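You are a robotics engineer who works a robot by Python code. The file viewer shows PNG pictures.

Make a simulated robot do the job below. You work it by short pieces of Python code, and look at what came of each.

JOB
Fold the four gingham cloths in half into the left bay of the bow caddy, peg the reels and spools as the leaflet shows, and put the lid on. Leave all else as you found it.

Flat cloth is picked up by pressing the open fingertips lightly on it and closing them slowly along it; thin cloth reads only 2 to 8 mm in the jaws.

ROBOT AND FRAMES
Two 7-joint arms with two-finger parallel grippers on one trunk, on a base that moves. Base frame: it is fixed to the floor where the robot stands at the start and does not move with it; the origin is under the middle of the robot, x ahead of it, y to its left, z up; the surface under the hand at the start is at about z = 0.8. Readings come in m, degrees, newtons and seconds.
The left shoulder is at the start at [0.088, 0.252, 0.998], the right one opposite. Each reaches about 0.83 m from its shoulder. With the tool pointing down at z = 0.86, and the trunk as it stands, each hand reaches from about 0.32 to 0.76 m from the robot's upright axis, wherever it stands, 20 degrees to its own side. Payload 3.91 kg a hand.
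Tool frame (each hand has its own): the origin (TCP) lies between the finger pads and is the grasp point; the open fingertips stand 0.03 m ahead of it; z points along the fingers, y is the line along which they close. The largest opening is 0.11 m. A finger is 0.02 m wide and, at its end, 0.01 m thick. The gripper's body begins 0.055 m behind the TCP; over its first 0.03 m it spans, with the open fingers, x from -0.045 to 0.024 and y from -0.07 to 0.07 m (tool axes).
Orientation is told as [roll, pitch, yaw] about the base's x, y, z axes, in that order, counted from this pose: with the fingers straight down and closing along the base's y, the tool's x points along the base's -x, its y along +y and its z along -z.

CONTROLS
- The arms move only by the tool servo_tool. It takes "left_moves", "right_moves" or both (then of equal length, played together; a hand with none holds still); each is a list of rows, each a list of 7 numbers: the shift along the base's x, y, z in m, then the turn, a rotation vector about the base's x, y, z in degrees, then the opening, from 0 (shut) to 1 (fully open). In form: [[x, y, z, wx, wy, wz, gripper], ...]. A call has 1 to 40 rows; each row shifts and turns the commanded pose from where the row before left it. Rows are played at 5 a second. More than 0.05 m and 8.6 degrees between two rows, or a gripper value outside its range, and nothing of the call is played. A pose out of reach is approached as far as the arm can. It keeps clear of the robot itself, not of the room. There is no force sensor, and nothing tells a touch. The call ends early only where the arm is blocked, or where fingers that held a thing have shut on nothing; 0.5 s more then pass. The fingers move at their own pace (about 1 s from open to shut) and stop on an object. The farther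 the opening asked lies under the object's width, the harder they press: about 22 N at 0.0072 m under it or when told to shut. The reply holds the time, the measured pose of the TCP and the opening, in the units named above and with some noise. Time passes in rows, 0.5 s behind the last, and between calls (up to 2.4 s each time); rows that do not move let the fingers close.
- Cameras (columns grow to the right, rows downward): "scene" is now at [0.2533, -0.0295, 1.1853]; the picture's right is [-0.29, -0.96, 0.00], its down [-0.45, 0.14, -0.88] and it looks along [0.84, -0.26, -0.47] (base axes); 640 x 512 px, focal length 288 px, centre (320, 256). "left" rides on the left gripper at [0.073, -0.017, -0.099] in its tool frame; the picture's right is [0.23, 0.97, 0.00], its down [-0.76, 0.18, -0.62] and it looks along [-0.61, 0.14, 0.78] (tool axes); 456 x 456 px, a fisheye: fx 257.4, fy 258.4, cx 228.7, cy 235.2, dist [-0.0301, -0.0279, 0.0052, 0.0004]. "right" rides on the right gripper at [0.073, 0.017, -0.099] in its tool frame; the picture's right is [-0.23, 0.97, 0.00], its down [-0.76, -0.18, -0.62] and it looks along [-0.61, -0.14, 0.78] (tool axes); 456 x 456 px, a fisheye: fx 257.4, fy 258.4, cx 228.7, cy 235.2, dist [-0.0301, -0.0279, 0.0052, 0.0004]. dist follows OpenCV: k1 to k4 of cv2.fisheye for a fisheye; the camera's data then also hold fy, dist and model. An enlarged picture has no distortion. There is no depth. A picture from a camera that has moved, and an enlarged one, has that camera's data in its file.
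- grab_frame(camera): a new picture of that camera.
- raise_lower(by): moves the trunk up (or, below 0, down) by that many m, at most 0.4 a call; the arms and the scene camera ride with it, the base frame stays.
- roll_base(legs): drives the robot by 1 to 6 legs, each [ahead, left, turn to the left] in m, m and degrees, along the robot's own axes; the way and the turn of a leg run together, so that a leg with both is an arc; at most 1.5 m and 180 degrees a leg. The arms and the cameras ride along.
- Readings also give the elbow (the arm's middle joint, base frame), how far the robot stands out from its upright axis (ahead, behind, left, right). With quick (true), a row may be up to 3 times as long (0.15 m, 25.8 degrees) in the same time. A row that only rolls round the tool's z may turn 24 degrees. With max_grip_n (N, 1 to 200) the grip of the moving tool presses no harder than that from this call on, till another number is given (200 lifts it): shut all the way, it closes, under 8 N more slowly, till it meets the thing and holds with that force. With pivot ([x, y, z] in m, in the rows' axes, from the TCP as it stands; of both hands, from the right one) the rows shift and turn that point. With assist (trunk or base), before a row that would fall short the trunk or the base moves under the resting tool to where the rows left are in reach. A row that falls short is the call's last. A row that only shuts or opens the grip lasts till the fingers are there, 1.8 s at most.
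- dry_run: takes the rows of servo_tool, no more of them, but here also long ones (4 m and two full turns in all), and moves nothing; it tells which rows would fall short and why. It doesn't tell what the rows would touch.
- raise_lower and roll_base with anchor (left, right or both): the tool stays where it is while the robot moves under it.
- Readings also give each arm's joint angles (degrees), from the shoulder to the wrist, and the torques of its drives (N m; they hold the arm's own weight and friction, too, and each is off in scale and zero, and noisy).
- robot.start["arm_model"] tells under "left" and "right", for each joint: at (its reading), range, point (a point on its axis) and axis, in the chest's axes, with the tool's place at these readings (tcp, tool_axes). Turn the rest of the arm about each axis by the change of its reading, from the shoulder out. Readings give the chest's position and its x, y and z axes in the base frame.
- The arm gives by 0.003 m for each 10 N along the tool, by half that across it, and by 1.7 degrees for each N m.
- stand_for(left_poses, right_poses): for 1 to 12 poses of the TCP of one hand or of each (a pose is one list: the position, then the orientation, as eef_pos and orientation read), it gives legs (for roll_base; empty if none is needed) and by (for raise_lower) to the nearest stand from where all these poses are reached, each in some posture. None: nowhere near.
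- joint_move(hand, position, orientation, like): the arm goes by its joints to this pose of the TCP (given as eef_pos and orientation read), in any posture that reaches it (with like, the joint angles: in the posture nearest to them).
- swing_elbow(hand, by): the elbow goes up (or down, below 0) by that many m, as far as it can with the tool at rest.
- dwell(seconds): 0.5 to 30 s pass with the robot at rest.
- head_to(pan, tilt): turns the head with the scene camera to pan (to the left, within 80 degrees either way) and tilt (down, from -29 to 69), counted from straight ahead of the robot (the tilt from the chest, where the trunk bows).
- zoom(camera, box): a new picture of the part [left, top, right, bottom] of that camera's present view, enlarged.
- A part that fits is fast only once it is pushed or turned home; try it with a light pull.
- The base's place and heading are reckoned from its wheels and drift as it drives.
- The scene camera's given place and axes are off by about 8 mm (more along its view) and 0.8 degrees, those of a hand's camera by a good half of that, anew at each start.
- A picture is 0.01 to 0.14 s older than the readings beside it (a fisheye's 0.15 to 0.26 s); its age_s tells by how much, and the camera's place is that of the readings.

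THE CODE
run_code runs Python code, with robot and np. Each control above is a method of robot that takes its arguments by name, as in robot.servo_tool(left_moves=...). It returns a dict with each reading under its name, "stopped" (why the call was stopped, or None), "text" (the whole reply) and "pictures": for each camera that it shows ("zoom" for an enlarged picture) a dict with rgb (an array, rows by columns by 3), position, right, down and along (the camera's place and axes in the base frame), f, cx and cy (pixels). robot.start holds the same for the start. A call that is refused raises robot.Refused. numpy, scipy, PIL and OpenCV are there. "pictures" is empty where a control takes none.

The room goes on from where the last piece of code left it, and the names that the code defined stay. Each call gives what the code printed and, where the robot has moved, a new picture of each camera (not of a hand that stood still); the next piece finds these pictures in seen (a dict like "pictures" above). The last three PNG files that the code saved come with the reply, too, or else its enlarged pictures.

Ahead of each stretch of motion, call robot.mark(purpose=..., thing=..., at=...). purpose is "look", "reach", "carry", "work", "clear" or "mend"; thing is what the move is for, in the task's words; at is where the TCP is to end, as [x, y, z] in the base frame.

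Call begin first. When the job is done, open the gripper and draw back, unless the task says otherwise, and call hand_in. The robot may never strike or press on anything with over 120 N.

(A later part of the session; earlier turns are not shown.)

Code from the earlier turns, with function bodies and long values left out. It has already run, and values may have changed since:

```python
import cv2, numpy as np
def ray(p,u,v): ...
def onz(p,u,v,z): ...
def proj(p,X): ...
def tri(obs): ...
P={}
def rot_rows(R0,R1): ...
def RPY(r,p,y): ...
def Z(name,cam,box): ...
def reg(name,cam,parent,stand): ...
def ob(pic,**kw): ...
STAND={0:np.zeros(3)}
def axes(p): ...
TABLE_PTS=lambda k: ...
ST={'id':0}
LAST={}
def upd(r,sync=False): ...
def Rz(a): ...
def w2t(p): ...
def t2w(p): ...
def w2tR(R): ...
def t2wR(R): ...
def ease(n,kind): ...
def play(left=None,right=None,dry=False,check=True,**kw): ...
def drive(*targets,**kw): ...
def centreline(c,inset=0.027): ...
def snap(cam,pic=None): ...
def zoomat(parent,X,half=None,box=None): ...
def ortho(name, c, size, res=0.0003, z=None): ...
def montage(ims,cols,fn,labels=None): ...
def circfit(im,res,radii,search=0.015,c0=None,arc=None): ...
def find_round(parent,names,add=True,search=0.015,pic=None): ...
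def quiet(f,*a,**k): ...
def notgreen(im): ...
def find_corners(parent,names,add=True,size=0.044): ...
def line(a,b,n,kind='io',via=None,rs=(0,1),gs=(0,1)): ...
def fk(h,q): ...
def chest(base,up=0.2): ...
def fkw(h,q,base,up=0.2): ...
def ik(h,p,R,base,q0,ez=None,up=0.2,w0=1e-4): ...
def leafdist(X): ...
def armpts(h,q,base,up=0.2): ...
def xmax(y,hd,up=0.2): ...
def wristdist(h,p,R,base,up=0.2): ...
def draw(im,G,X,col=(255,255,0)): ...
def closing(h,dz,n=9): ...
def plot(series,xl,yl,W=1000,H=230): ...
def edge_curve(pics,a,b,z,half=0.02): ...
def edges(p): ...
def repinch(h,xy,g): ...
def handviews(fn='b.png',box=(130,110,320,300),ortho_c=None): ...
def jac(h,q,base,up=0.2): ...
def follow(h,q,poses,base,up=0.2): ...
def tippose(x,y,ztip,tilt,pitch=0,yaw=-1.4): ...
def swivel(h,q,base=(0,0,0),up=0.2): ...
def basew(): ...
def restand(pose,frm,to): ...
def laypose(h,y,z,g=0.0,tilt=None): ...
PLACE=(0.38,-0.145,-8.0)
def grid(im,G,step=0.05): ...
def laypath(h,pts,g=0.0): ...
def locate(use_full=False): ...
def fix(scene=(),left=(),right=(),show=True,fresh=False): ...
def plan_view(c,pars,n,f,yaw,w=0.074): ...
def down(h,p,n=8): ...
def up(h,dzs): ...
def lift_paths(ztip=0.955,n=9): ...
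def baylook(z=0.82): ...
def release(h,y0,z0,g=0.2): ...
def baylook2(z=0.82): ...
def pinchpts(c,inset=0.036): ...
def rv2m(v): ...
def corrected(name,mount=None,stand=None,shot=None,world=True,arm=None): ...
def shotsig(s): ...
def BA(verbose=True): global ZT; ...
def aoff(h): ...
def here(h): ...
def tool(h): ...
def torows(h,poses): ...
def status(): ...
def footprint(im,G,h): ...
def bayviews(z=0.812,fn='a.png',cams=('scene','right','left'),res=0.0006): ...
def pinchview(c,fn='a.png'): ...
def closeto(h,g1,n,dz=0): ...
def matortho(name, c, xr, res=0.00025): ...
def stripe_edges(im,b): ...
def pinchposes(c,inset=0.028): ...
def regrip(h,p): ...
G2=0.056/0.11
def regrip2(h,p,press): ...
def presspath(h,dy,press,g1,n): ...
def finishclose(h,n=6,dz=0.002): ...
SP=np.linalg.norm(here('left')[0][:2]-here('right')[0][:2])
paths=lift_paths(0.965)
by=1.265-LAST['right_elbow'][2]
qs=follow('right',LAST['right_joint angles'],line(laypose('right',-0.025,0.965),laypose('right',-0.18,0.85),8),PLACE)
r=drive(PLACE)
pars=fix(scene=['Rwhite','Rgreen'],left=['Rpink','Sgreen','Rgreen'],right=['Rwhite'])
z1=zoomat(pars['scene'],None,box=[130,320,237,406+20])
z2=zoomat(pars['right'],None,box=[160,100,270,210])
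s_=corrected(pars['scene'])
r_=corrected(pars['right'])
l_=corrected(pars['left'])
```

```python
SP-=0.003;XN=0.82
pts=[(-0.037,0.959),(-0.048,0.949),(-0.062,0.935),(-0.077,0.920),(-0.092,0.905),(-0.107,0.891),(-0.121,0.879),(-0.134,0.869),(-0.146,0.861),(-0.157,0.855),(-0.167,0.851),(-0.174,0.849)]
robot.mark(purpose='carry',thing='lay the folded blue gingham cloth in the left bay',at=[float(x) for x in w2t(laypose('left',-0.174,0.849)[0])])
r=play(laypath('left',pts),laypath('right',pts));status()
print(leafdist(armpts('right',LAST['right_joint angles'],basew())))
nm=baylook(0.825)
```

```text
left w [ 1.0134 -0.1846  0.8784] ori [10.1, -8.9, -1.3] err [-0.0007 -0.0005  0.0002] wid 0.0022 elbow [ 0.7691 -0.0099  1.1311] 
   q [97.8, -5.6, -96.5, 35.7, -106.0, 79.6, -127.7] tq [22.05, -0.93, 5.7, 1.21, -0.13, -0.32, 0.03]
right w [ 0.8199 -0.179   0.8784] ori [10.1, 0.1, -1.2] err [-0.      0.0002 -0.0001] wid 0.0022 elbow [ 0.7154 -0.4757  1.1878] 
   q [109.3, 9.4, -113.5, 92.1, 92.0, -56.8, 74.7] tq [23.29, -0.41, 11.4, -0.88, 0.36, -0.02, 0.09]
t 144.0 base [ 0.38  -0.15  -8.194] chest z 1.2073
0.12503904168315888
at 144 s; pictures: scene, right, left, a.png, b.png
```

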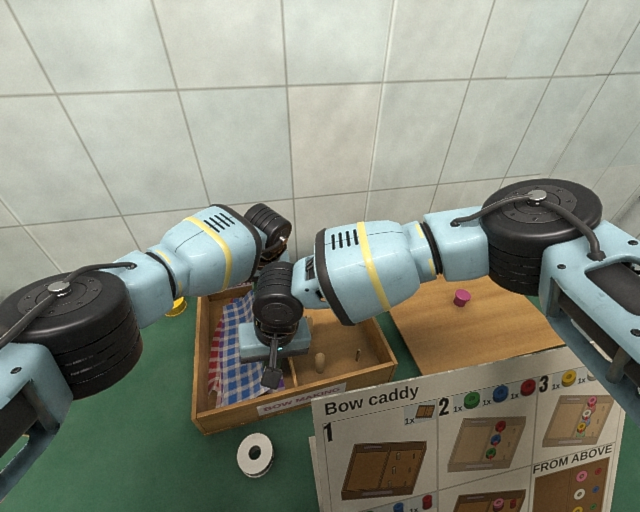

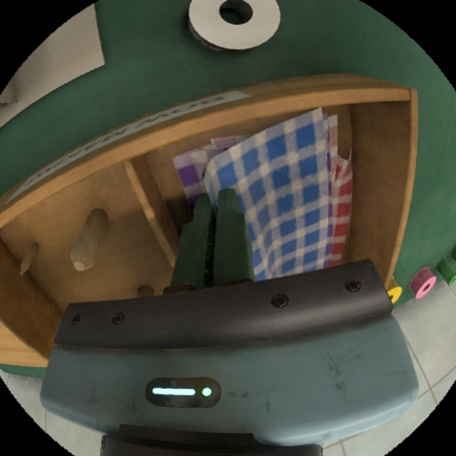

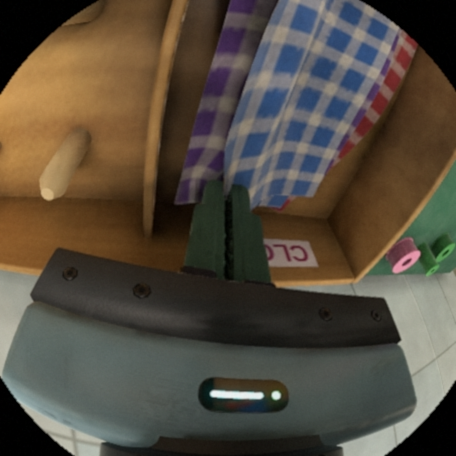

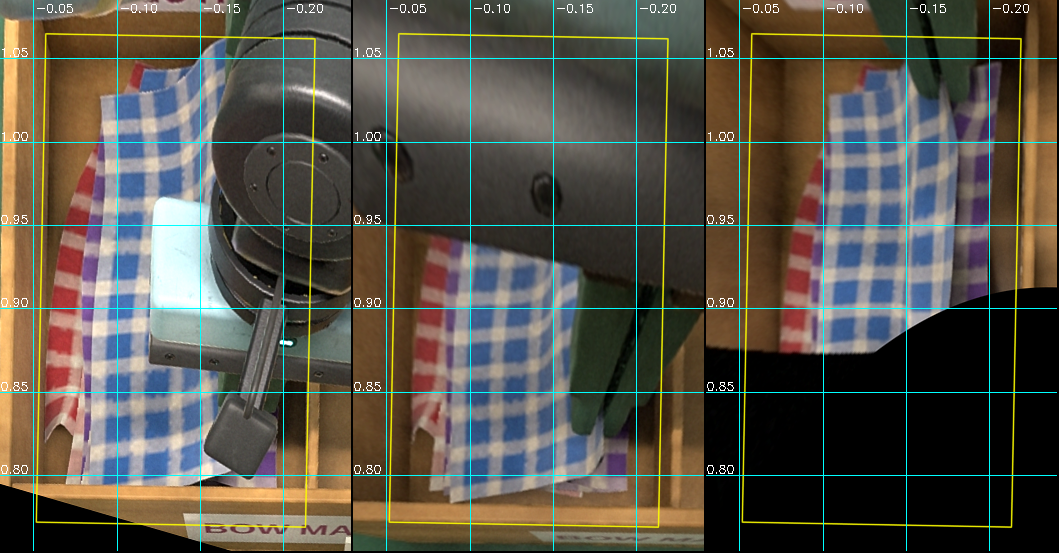

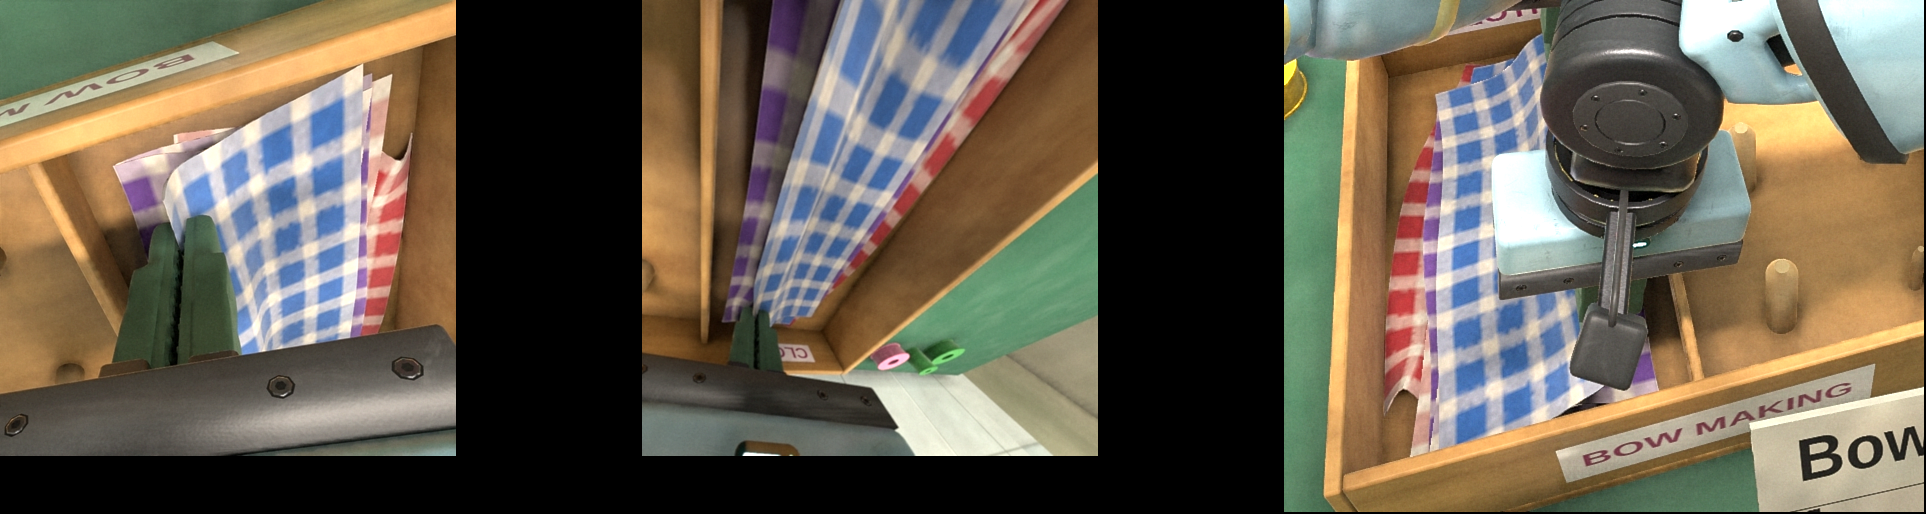

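```python
pts=[(-0.180,0.847),(-0.185,0.846),(-0.188,0.846)]
Lp=laypath('left',pts)+release('left',-0.188,0.846);Rp=laypath('right',pts)+release('right',-0.188,0.846)
G1=0.074/0.11
Lp+=line(Lp[-1],tippose(1.012,-0.115,0.95,0,0,-8)+(G2,),7,'out',via=[Lp[-1][0]+[0,0,0.04]])
Rp+=line(Rp[-1],tippose(0.815,-0.085,0.95,0,0,-8)+(G2,),7,'out',via=[Rp[-1][0]+[0,0,0.04]])
print(play(Lp,Rp,dry=True))
robot.mark(purpose='clear',thing='let go of the blue gingham cloth',at=[float(x) for x in w2t(Lp[-1][0])])
r=play(Lp,Rp);status()
nm=baylook2(0.825)
```

```text
every row is in reach
left w [ 1.0122 -0.1146  0.9799] ori [0.1, 0.1, -7.9] err [ 0.0002  0.0004 -0.0001] wid 0.057 elbow [0.7933 0.0982 1.178 ] 
   q [105.0, 13.3, -87.4, 55.6, -94.3, 89.1, -137.8] tq [22.51, -0.06, 8.74, 1.15, 0.1, -0.27, 0.05]
right w [ 0.8148 -0.0848  0.9804] ori [-0.1, -0.1, -8.0] err [-0.0002  0.0002  0.0004] wid 0.0561 elbow [ 0.7175 -0.3656  1.2519] 
   q [119.8, -9.2, -107.7, 79.5, 104.2, -73.4, 85.1] tq [22.01, 1.82, 10.48, -3.21, -0.03, -0.03, 0.14]
t 148.4 base [ 0.38  -0.15  -8.194] chest z 1.2081
at 148 s; pictures: scene, right, left, a.png, b.png
```

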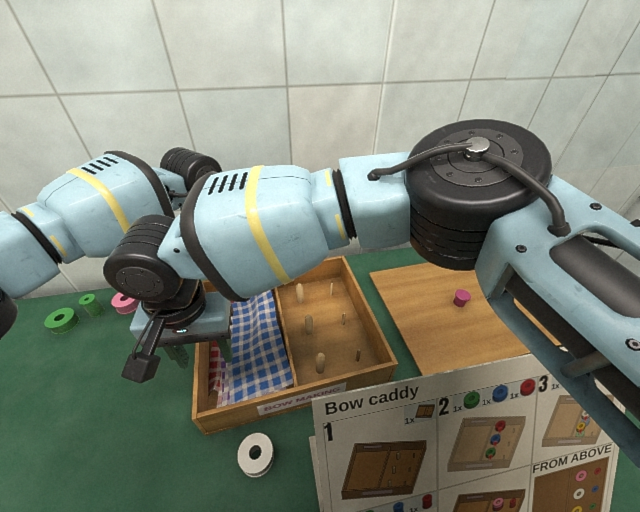

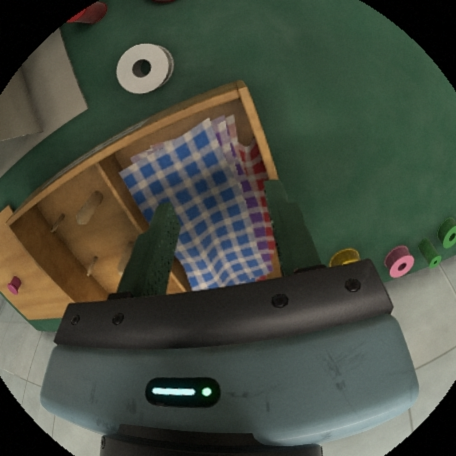

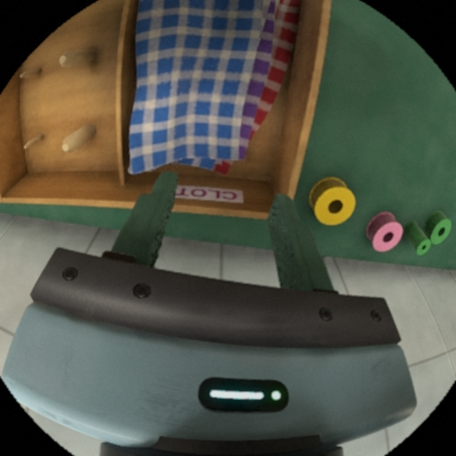

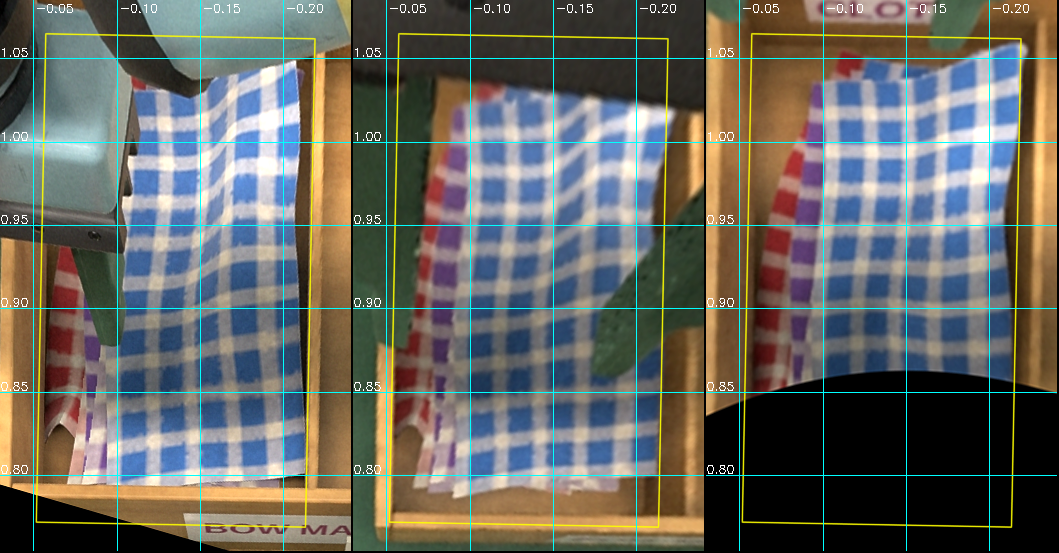

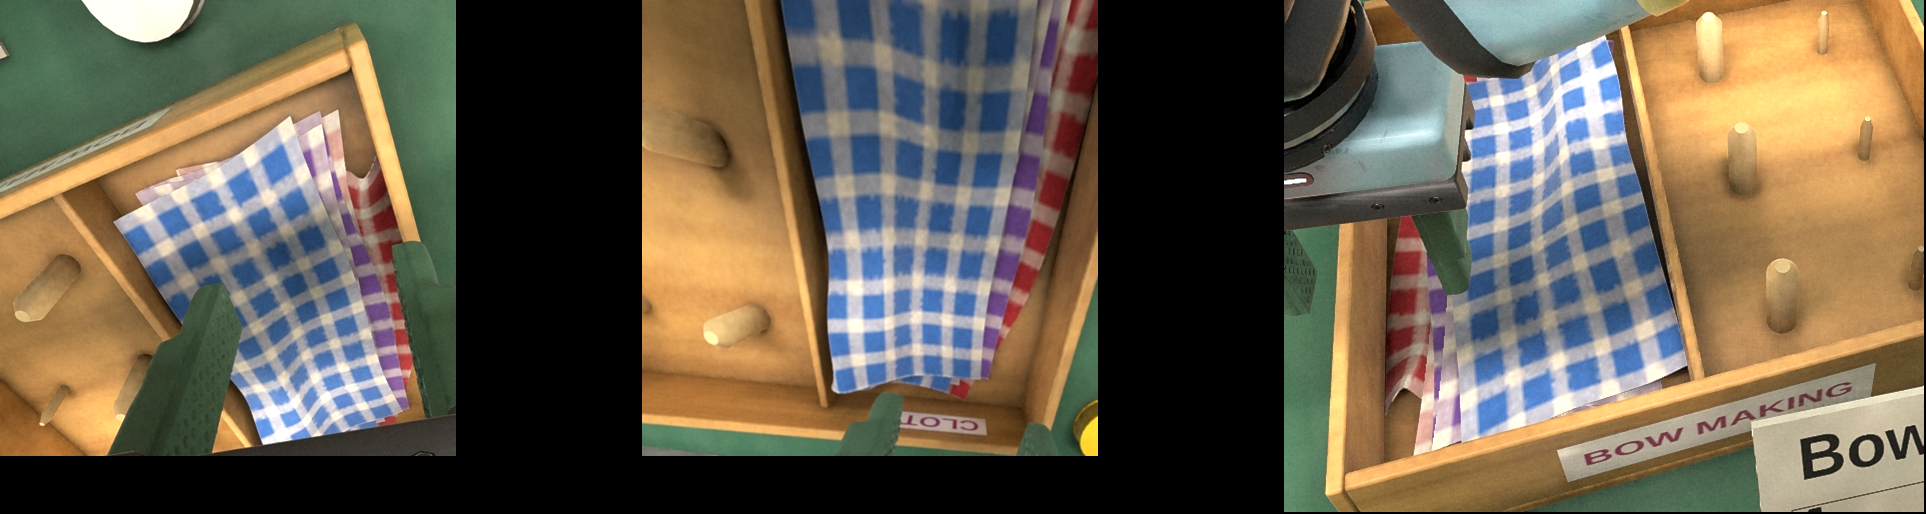

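```python
s_=corrected(nm[0]);l_=corrected(nm[2]);r_=corrected(nm[1])
print('blue far crest',tri([(s_,271,291),(l_,130,172)]),'near crest',tri([(s_,292,385),(r_,120,173)]))
pL,pR=pinchposes('y',0.031);print(pL[0],pR[0],pinchpts('y')[2])
robot.mark(purpose='reach',thing='yellow gingham cloth',at=[float(x) for x in w2t(pL[0])])
r=drive((0.13,0.395,-8));status()
```

```text
blue far crest (array([ 1.052 , -0.2135,  0.8243]), [0.0071, 0.0071]) near crest (array([ 0.8002, -0.21  ,  0.8237]), [0.002, 0.002])
[0.7547 0.42   0.829 ] [0.566  0.452  0.8278] -9.030095965595889
legs [[-0.324  0.504  0.194]] took 5.099999999999994 -> [0.1183, 0.3979, -7.8]
left w [0.755  0.4302 0.9798] ori [0.1, 0.1, -7.6] err [0. 0. 0.] wid 0.057 elbow [0.5343 0.6417 1.178 ] 
   q [105.0, 13.3, -87.4, 55.6, -94.4, 89.1, -137.8] tq [22.72, -0.8, 8.32, 0.95, 0.1, -0.22, 0.02]
right w [0.5573 0.4586 0.9804] ori [-0.1, -0.1, -7.7] err [0. 0. 0.] wid 0.0561 elbow [0.4615 0.1776 1.2519] 
   q [119.8, -9.2, -107.7, 79.5, 104.2, -73.4, 85.1] tq [21.56, 1.53, 10.56, -3.34, -0.01, -0.01, 0.13]
t 153.5 base [ 0.125  0.395 -7.894] chest z 1.2082
at 153 s; pictures: scene, right, left
```

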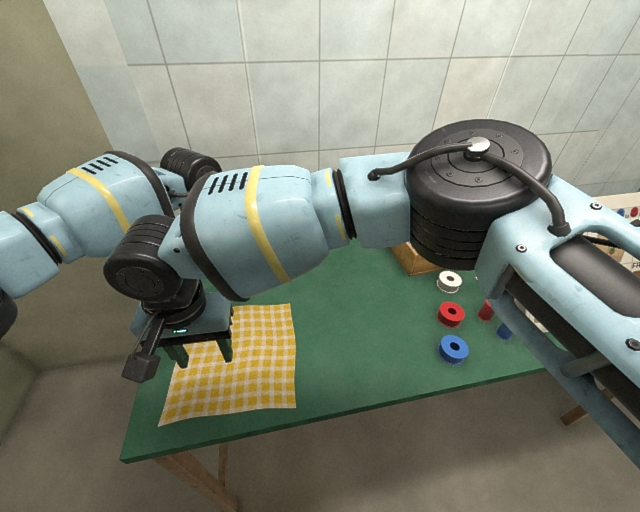

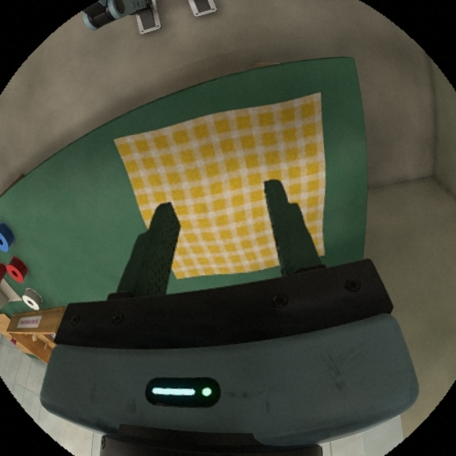

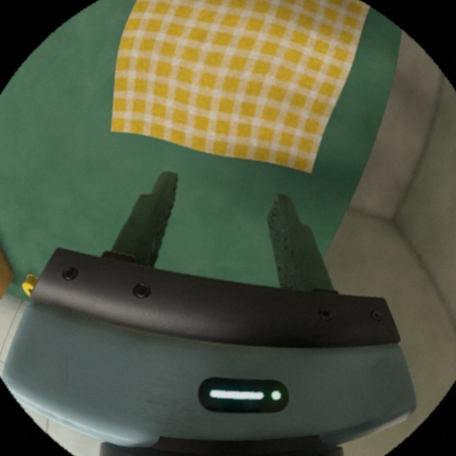

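```python
pars=fix(scene=['Rwhite','Rred','Rblue','yNL','yNR','yFR'],left=['yFL','yFR'],right=['yNL','yNR','yFR'])
BA(False);print(STAND[ST['id']])
pL,pR=pinchposes('y',0.030);n,f,yaw=pinchpts('y');plan_view('y',pars,pR[0],pL[0],yaw,0.056);print(pL[0],pR[0])
```

```text
stand 7 [ 0.0102 -0.0009] -0.17115617485381593 cost 1.2 base [ 0.13   0.397 -7.971] {'312left': array([-0.0009,  0.0011, -0.0001]), '315right': array([0.0003, 0.0009, 0.    ])}
[ 0.0101 -0.0006 -0.0028]
[0.7559 0.4199 0.829 ] [0.565  0.4524 0.8278]
at 153 s; pictures: m.png, a.png
```

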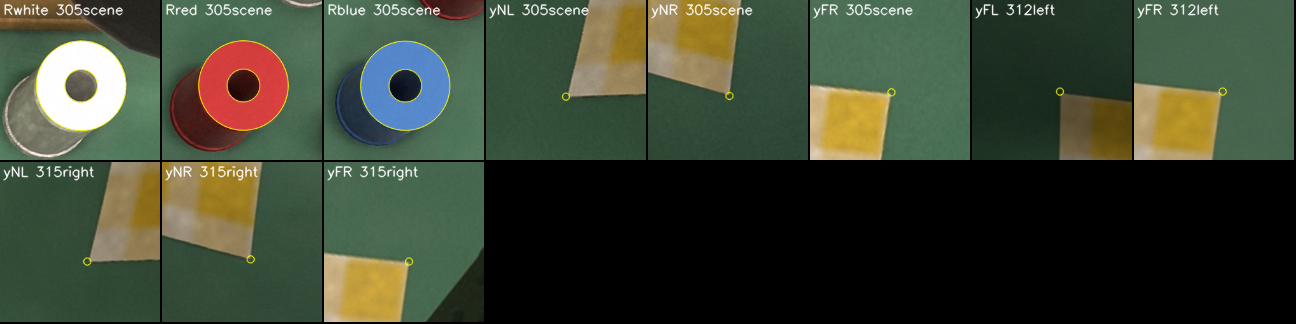

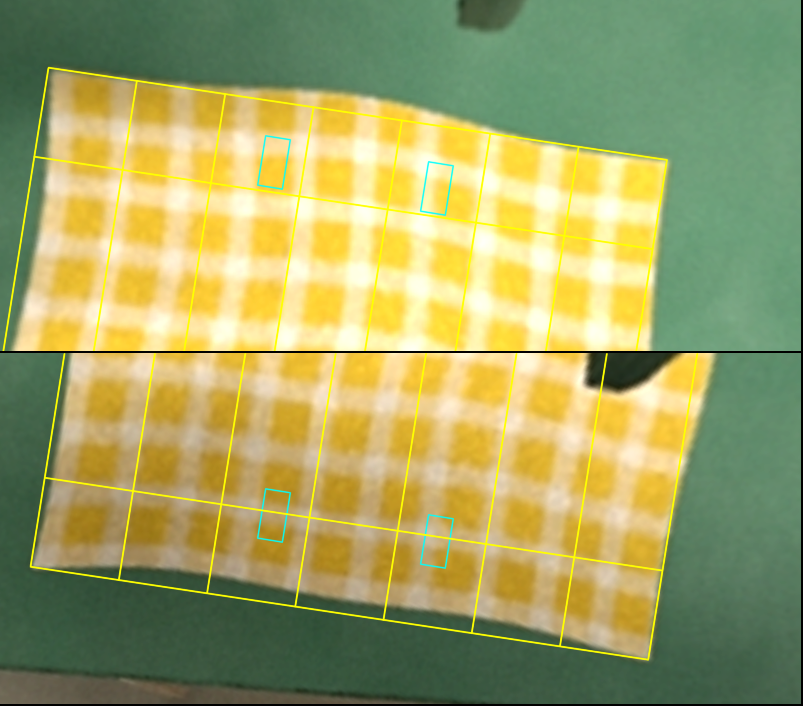

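```python
pL=(np.r_[pL[0][:2],0.8313-0.005],pL[1],G2);pR=(np.r_[pR[0][:2],0.8302-0.005],pR[1],G2)
def down2(h,p,n=8):
    a=here(h);top=(p[0]+[0,0,0.016],p[1],p[2])
    return line(a,top,n,'io',via=[np.r_[p[0][:2],(a[0][2]+p[0][2])/2+0.02]],rs=(0,0.7),gs=(0,0.5))+[(p[0]+[0,0,d],p[1],p[2]) for d in(0.009,0.004,0,0)]
Lp=down2('left',pL);Rp=down2('right',pR)
r=play(Lp,Rp);status()
robot.mark(purpose='work',thing='pinch the yellow gingham cloth along its centre line',at=[float(x) for x in w2t(pL[0])])
r=play(closeto('left',0.28,6),closeto('right',0.28,6),check=False);status()
pv=pinchview('y')
```

```text
left w [0.7551 0.4195 0.8311] ori [-0.2, -0.2, -8.9] err [-0.0008 -0.0004  0.0048] wid 0.0555 elbow [0.5219 0.5999 1.1029] 
   q [92.2, 5.5, -91.2, 40.2, -98.9, 75.1, -145.3] tq [16.14, -1.22, 3.94, 0.54, 0.04, -0.39, -0.04]
right w [0.5648 0.4532 0.8298] ori [0.1, 0.0, -8.7] err [-0.0003  0.0008  0.0046] wid 0.0561 elbow [0.4637 0.1972 1.159 ] 
   q [104.2, -12.8, -118.8, 69.8, 95.2, -62.3, 83.7] tq [15.97, -2.35, 5.48, -1.7, 0.18, 0.28, 0.16]
t 156.3 base [ 0.129  0.397 -7.962] chest z 1.2083
left w [0.7556 0.4197 0.8311] ori [-0.1, -0.3, -8.9] err [-0.0003 -0.0002  0.0048] wid 0.0304 elbow [0.5229 0.6008 1.1031] 
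   q [92.3, 5.7, -91.2, 40.5, -99.1, 75.0, -145.1] tq [16.96, -1.92, 3.45, 2.38, 0.31, -0.21, 0.0]
right w [0.5648 0.4534 0.8298] ori [0.1, 0.0, -8.8] err [-0.0003  0.001   0.0046] wid 0.0313 elbow [0.4646 0.1972 1.159 ] 
   q [104.3, -12.7, -118.7, 70.1, 95.1, -62.3, 84.0] tq [16.14, -1.89, 5.78, -2.09, -0.03, 0.31, 0.12]
t 158.1 base [ 0.129  0.397 -7.962] chest z 1.2081
at 158 s; pictures: scene, right, left, a.png
```

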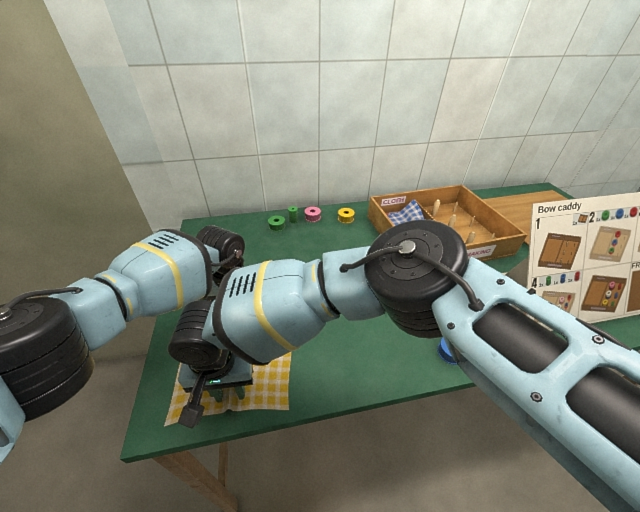

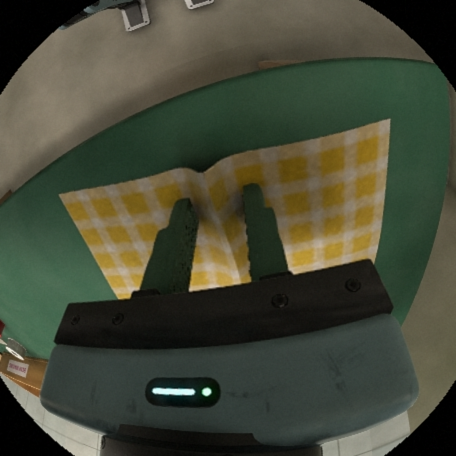

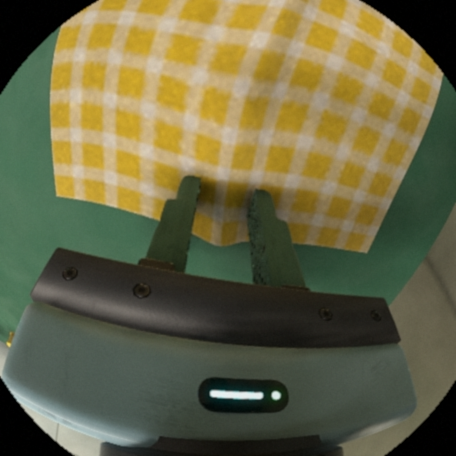

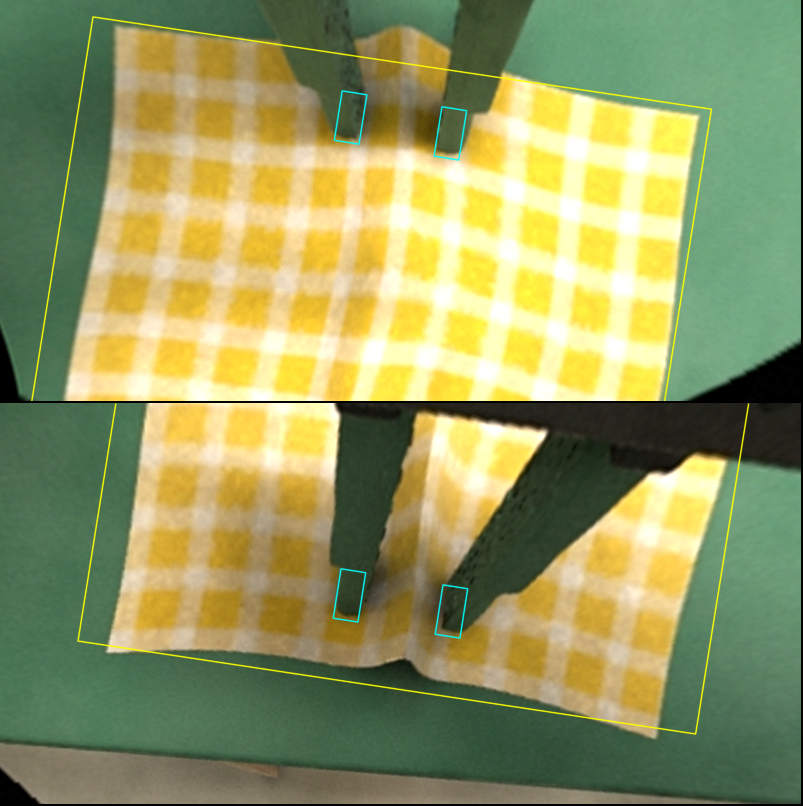

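```python
def finish2(h,dzs):
    p,R,g=here(h);n=len(dzs)-2;return [(p+[0,0,d],R,g*max(0,1-(i+1)/n)) for i,d in enumerate(dzs)]
r=play(finish2('left',[0,0,0,0,0.001,0.002,0.003,0.003]),finish2('right',[0,0.001,0.002,0.003,0.0035,0.004,0.004,0.004]),check=False);status()
pv=pinchview('y')
```

```text
left w [0.7558 0.4201 0.8313] ori [-0.1, 0.2, -8.9] err [-0.0001  0.0002  0.002 ] wid 0.0022 elbow [0.5228 0.6001 1.103 ] 
   q [92.4, 5.5, -91.2, 40.1, -98.8, 75.4, -145.4] tq [21.24, -0.76, 5.91, 0.83, 0.04, -0.49, -0.02]
right w [0.5651 0.4534 0.83  ] ori [0.0, -0.3, -8.8] err [0.     0.001  0.0008] wid 0.0022 elbow [0.4648 0.1971 1.1601] 
   q [104.5, -12.7, -118.8, 70.4, 94.7, -62.3, 84.5] tq [20.05, -2.25, 9.1, -1.86, 0.25, -0.1, 0.13]
t 160.6 base [ 0.129  0.397 -7.962] chest z 1.2082
at 161 s; pictures: scene, right, left, a.png
```

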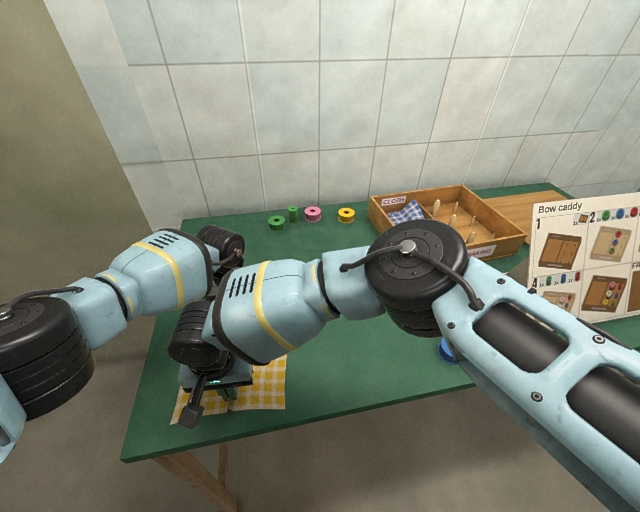

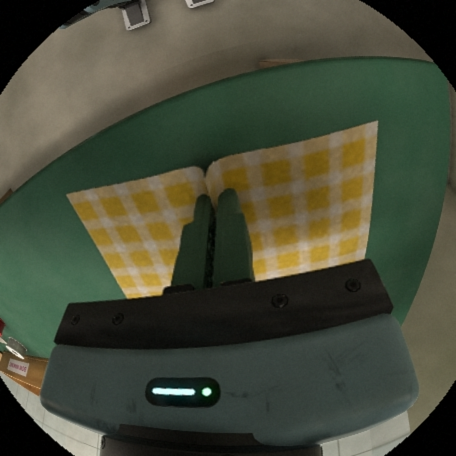

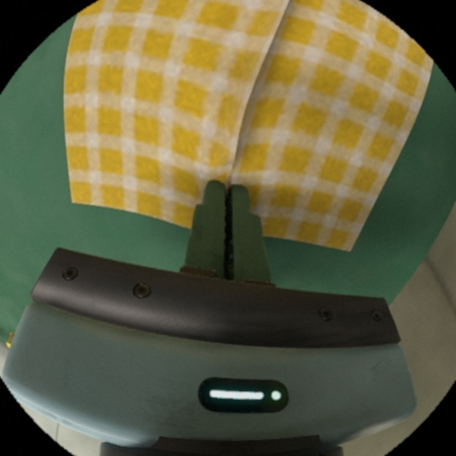

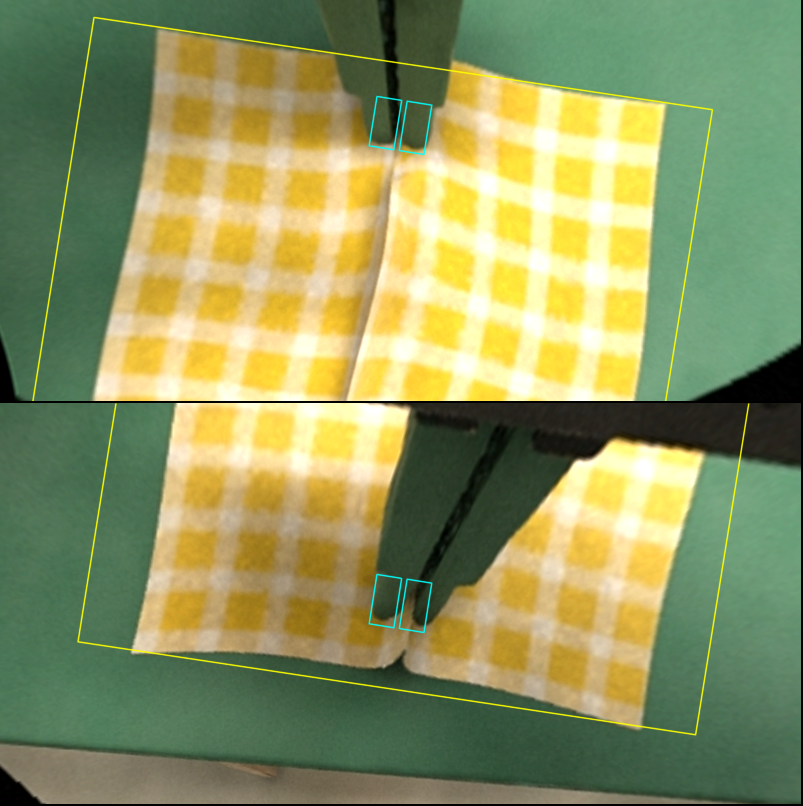

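```python
SP=np.linalg.norm(here('left')[0][:2]-here('right')[0][:2])-0.003;print('spacing',SP)
XN=0.822;LEAN=-8
b=basew();paths={}
for h in('left','right'):
    st_=up(h,[0.003,0.009,0.018]);c=restand(laypose(h,-0.025,0.968),PLACE,b)
    paths[h]=st_+line(st_[-1],c,9,'out',via=[st_[-1][0]+[0,0,0.06]],rs=(0.2,1))
robot.mark(purpose='work',thing='fold the yellow gingham cloth in half by lifting its centre line',at=[float(x) for x in w2t(paths['left'][-1][0])])
r=play(paths['left'],paths['right']);status()
qs=follow('right',LAST['right_joint angles'],line(laypose('right',-0.025,0.965),laypose('right',-0.18,0.855),8),PLACE);print('leaf',[round(leafdist(armpts('right',q,PLACE)),3) for q in qs])
```

```text
spacing 0.19060284661340982
left w [0.7598 0.5083 0.9973] ori [9.9, -7.7, -1.4] err [-0.0009  0.0008  0.    ] wid 0.0022 elbow [0.5331 0.7056 1.196 ] 
   q [108.6, 24.2, -92.1, 71.4, -101.9, 90.9, -125.8] tq [22.66, -0.89, 10.45, 0.48, -0.02, -0.29, 0.02]
right w [0.5708 0.5129 0.9974] ori [9.9, -0.3, -1.2] err [-0.0004  0.0007 -0.0001] wid 0.0022 elbow [0.4657 0.194  1.2381] 
   q [117.1, -11.7, -102.4, 73.9, 103.4, -69.1, 76.6] tq [21.66, 0.29, 11.06, -2.14, 0.45, 0.12, 0.21]
t 163.5 base [ 0.129  0.397 -7.962] chest z 1.2082
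leaf [np.float64(0.166), np.float64(0.163), np.float64(0.158), np.float64(0.153), np.float64(0.146), np.float64(0.139), np.float64(0.134), np.float64(0.13)]
at 164 s; pictures: scene, right, left
```

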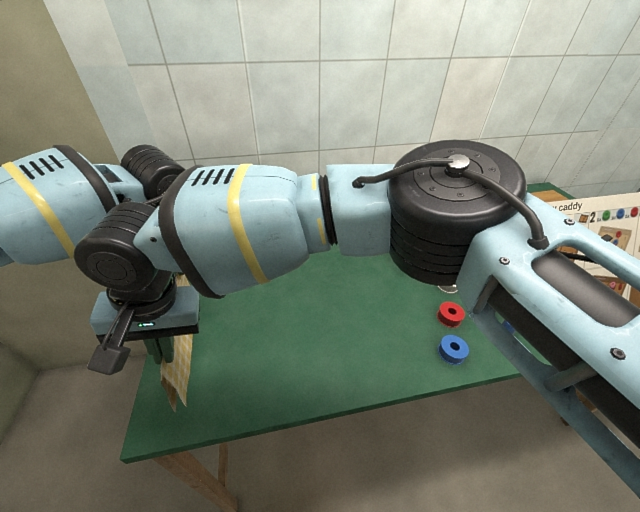

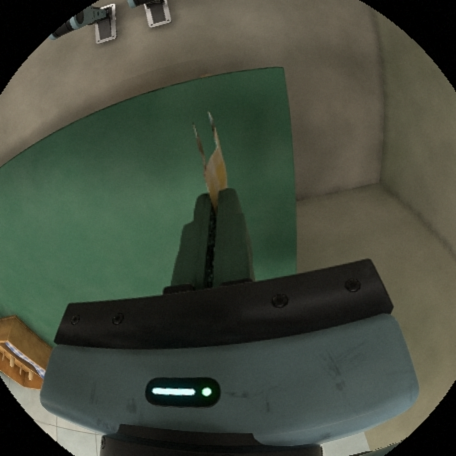

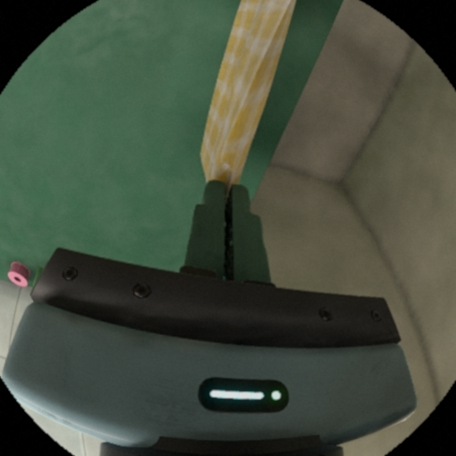

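```python
robot.mark(purpose='carry',thing='yellow gingham cloth to the left bay',at=[1.012,-0.18,0.885])
r=drive(PLACE)
pars=fix(scene=['Rwhite','Rgreen'],left=['Rpink','Sgreen','Rgreen'],right=['Rwhite']);status()
z1=zoomat(pars['scene'],None,box=[130,320,237,406+20]);z2=zoomat(pars['right'],None,box=[160,100,270,210]);z3=zoomat(pars['left'],None,box=[20,10,280,270])
montage([cv2.convertScaleAbs(P[k]['rgb'],alpha=1.6) for k in(z1,z2,z3)],3,'b.png')
```

```text
legs [[ 0.323 -0.502 -0.038]] took 5.699999999999989 -> [0.371, -0.1414, -7.4]
stand 8 [ 0.0138 -0.0007] -0.3398299297552389 cost 0.2 base [ 0.384 -0.144 -7.74 ] {'326left': array([-0.0005,  0.    , -0.0001]), '330right': array([ 0.0006,  0.0001, -0.0001])}
left w [ 1.0155 -0.033   0.9975] ori [9.9, -7.7, -1.2] err [0. 0. 0.] wid 0.0022 elbow [0.7888 0.1647 1.196 ] 
   q [108.6, 24.2, -92.1, 71.3, -101.9, 90.9, -125.8] tq [22.3, -0.81, 10.61, 0.1, -0.26, -0.4, -0.01]
right w [ 0.8268 -0.0286  0.997 ] ori [9.9, -0.3, -0.9] err [0. 0. 0.] wid 0.0022 elbow [ 0.7218 -0.3478  1.238 ] 
   q [117.0, -11.7, -102.4, 73.9, 103.4, -69.0, 76.7] tq [21.8, -0.2, 10.95, -2.23, 0.5, 0.0, 0.17]
t 169.2 base [ 0.384 -0.144 -7.74 ] chest z 1.208
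at 171 s; pictures: scene, right, left, m.png, b.png
```

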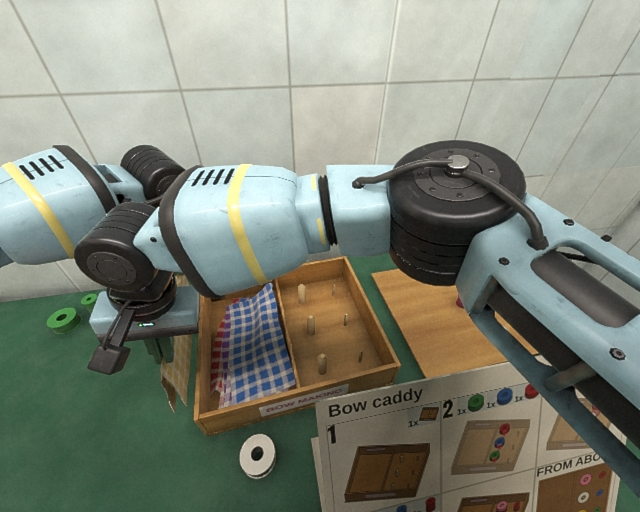

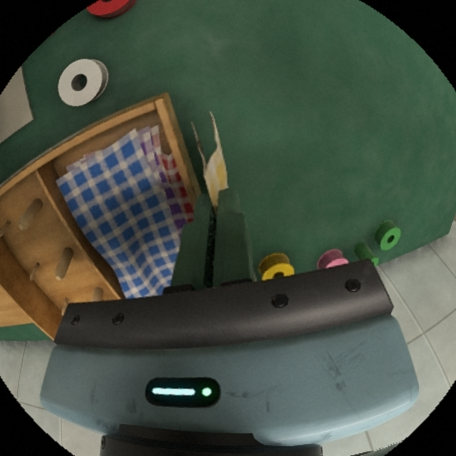

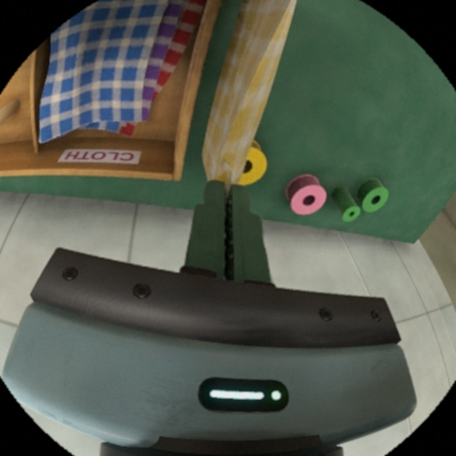

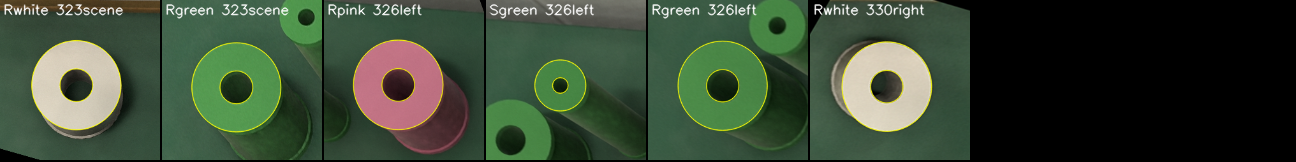

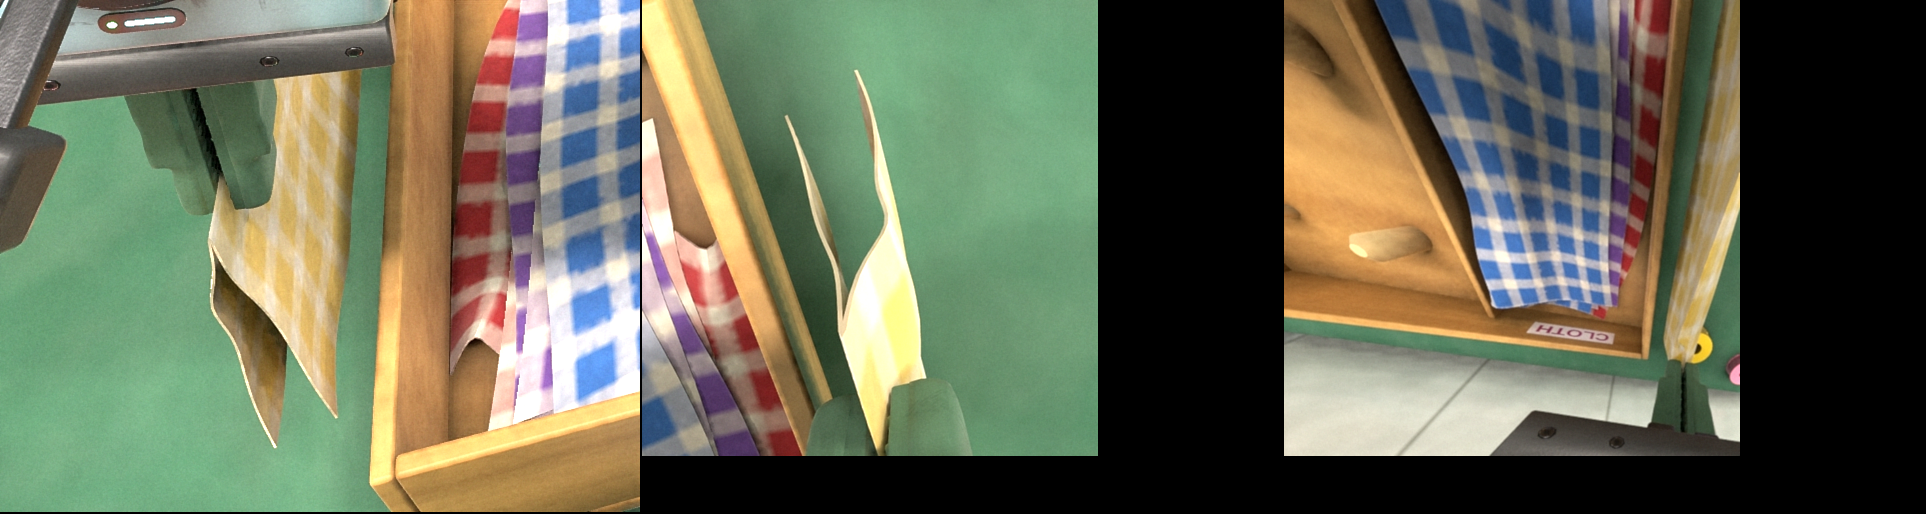

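```python
XN=0.824
pts=[(-0.035,0.962),(-0.046,0.952),(-0.060,0.938),(-0.075,0.923),(-0.090,0.908),(-0.105,0.894),(-0.119,0.882),(-0.132,0.872),(-0.144,0.865),(-0.155,0.860),(-0.165,0.856),(-0.172,0.854),(-0.176,0.853)]
robot.mark(purpose='carry',thing='lay the folded yellow gingham cloth in the left bay',at=[float(x) for x in w2t(laypose('left',-0.176,0.853)[0])])
r=play(laypath('left',pts),laypath('right',pts));status()
print(leafdist(armpts('right',LAST['right_joint angles'],basew())))
nm=baylook(0.83)
```

```text
left w [ 1.0136 -0.1876  0.8823] ori [9.9, -7.5, -1.2] err [ 0.0003 -0.0015  0.    ] wid 0.0022 elbow [ 0.7667 -0.0181  1.1319] 
   q [97.4, -7.9, -95.2, 31.9, -105.6, 80.5, -130.2] tq [23.51, 0.03, 4.61, 0.4, -0.35, -0.63, 0.02]
right w [ 0.8251 -0.182   0.8829] ori [10.1, -0.1, -1.1] err [ 0.0013 -0.0008  0.0004] wid 0.0022 elbow [ 0.718  -0.4789  1.193 ] 
   q [109.7, 10.5, -113.6, 92.7, 92.1, -56.7, 74.7] tq [21.53, -1.77, 10.61, -0.19, 0.69, -0.1, 0.13]
t 173.5 base [ 0.384 -0.145 -7.74 ] chest z 1.2088
0.13056432510693547
at 174 s; pictures: scene, right, left, a.png, b.png
```

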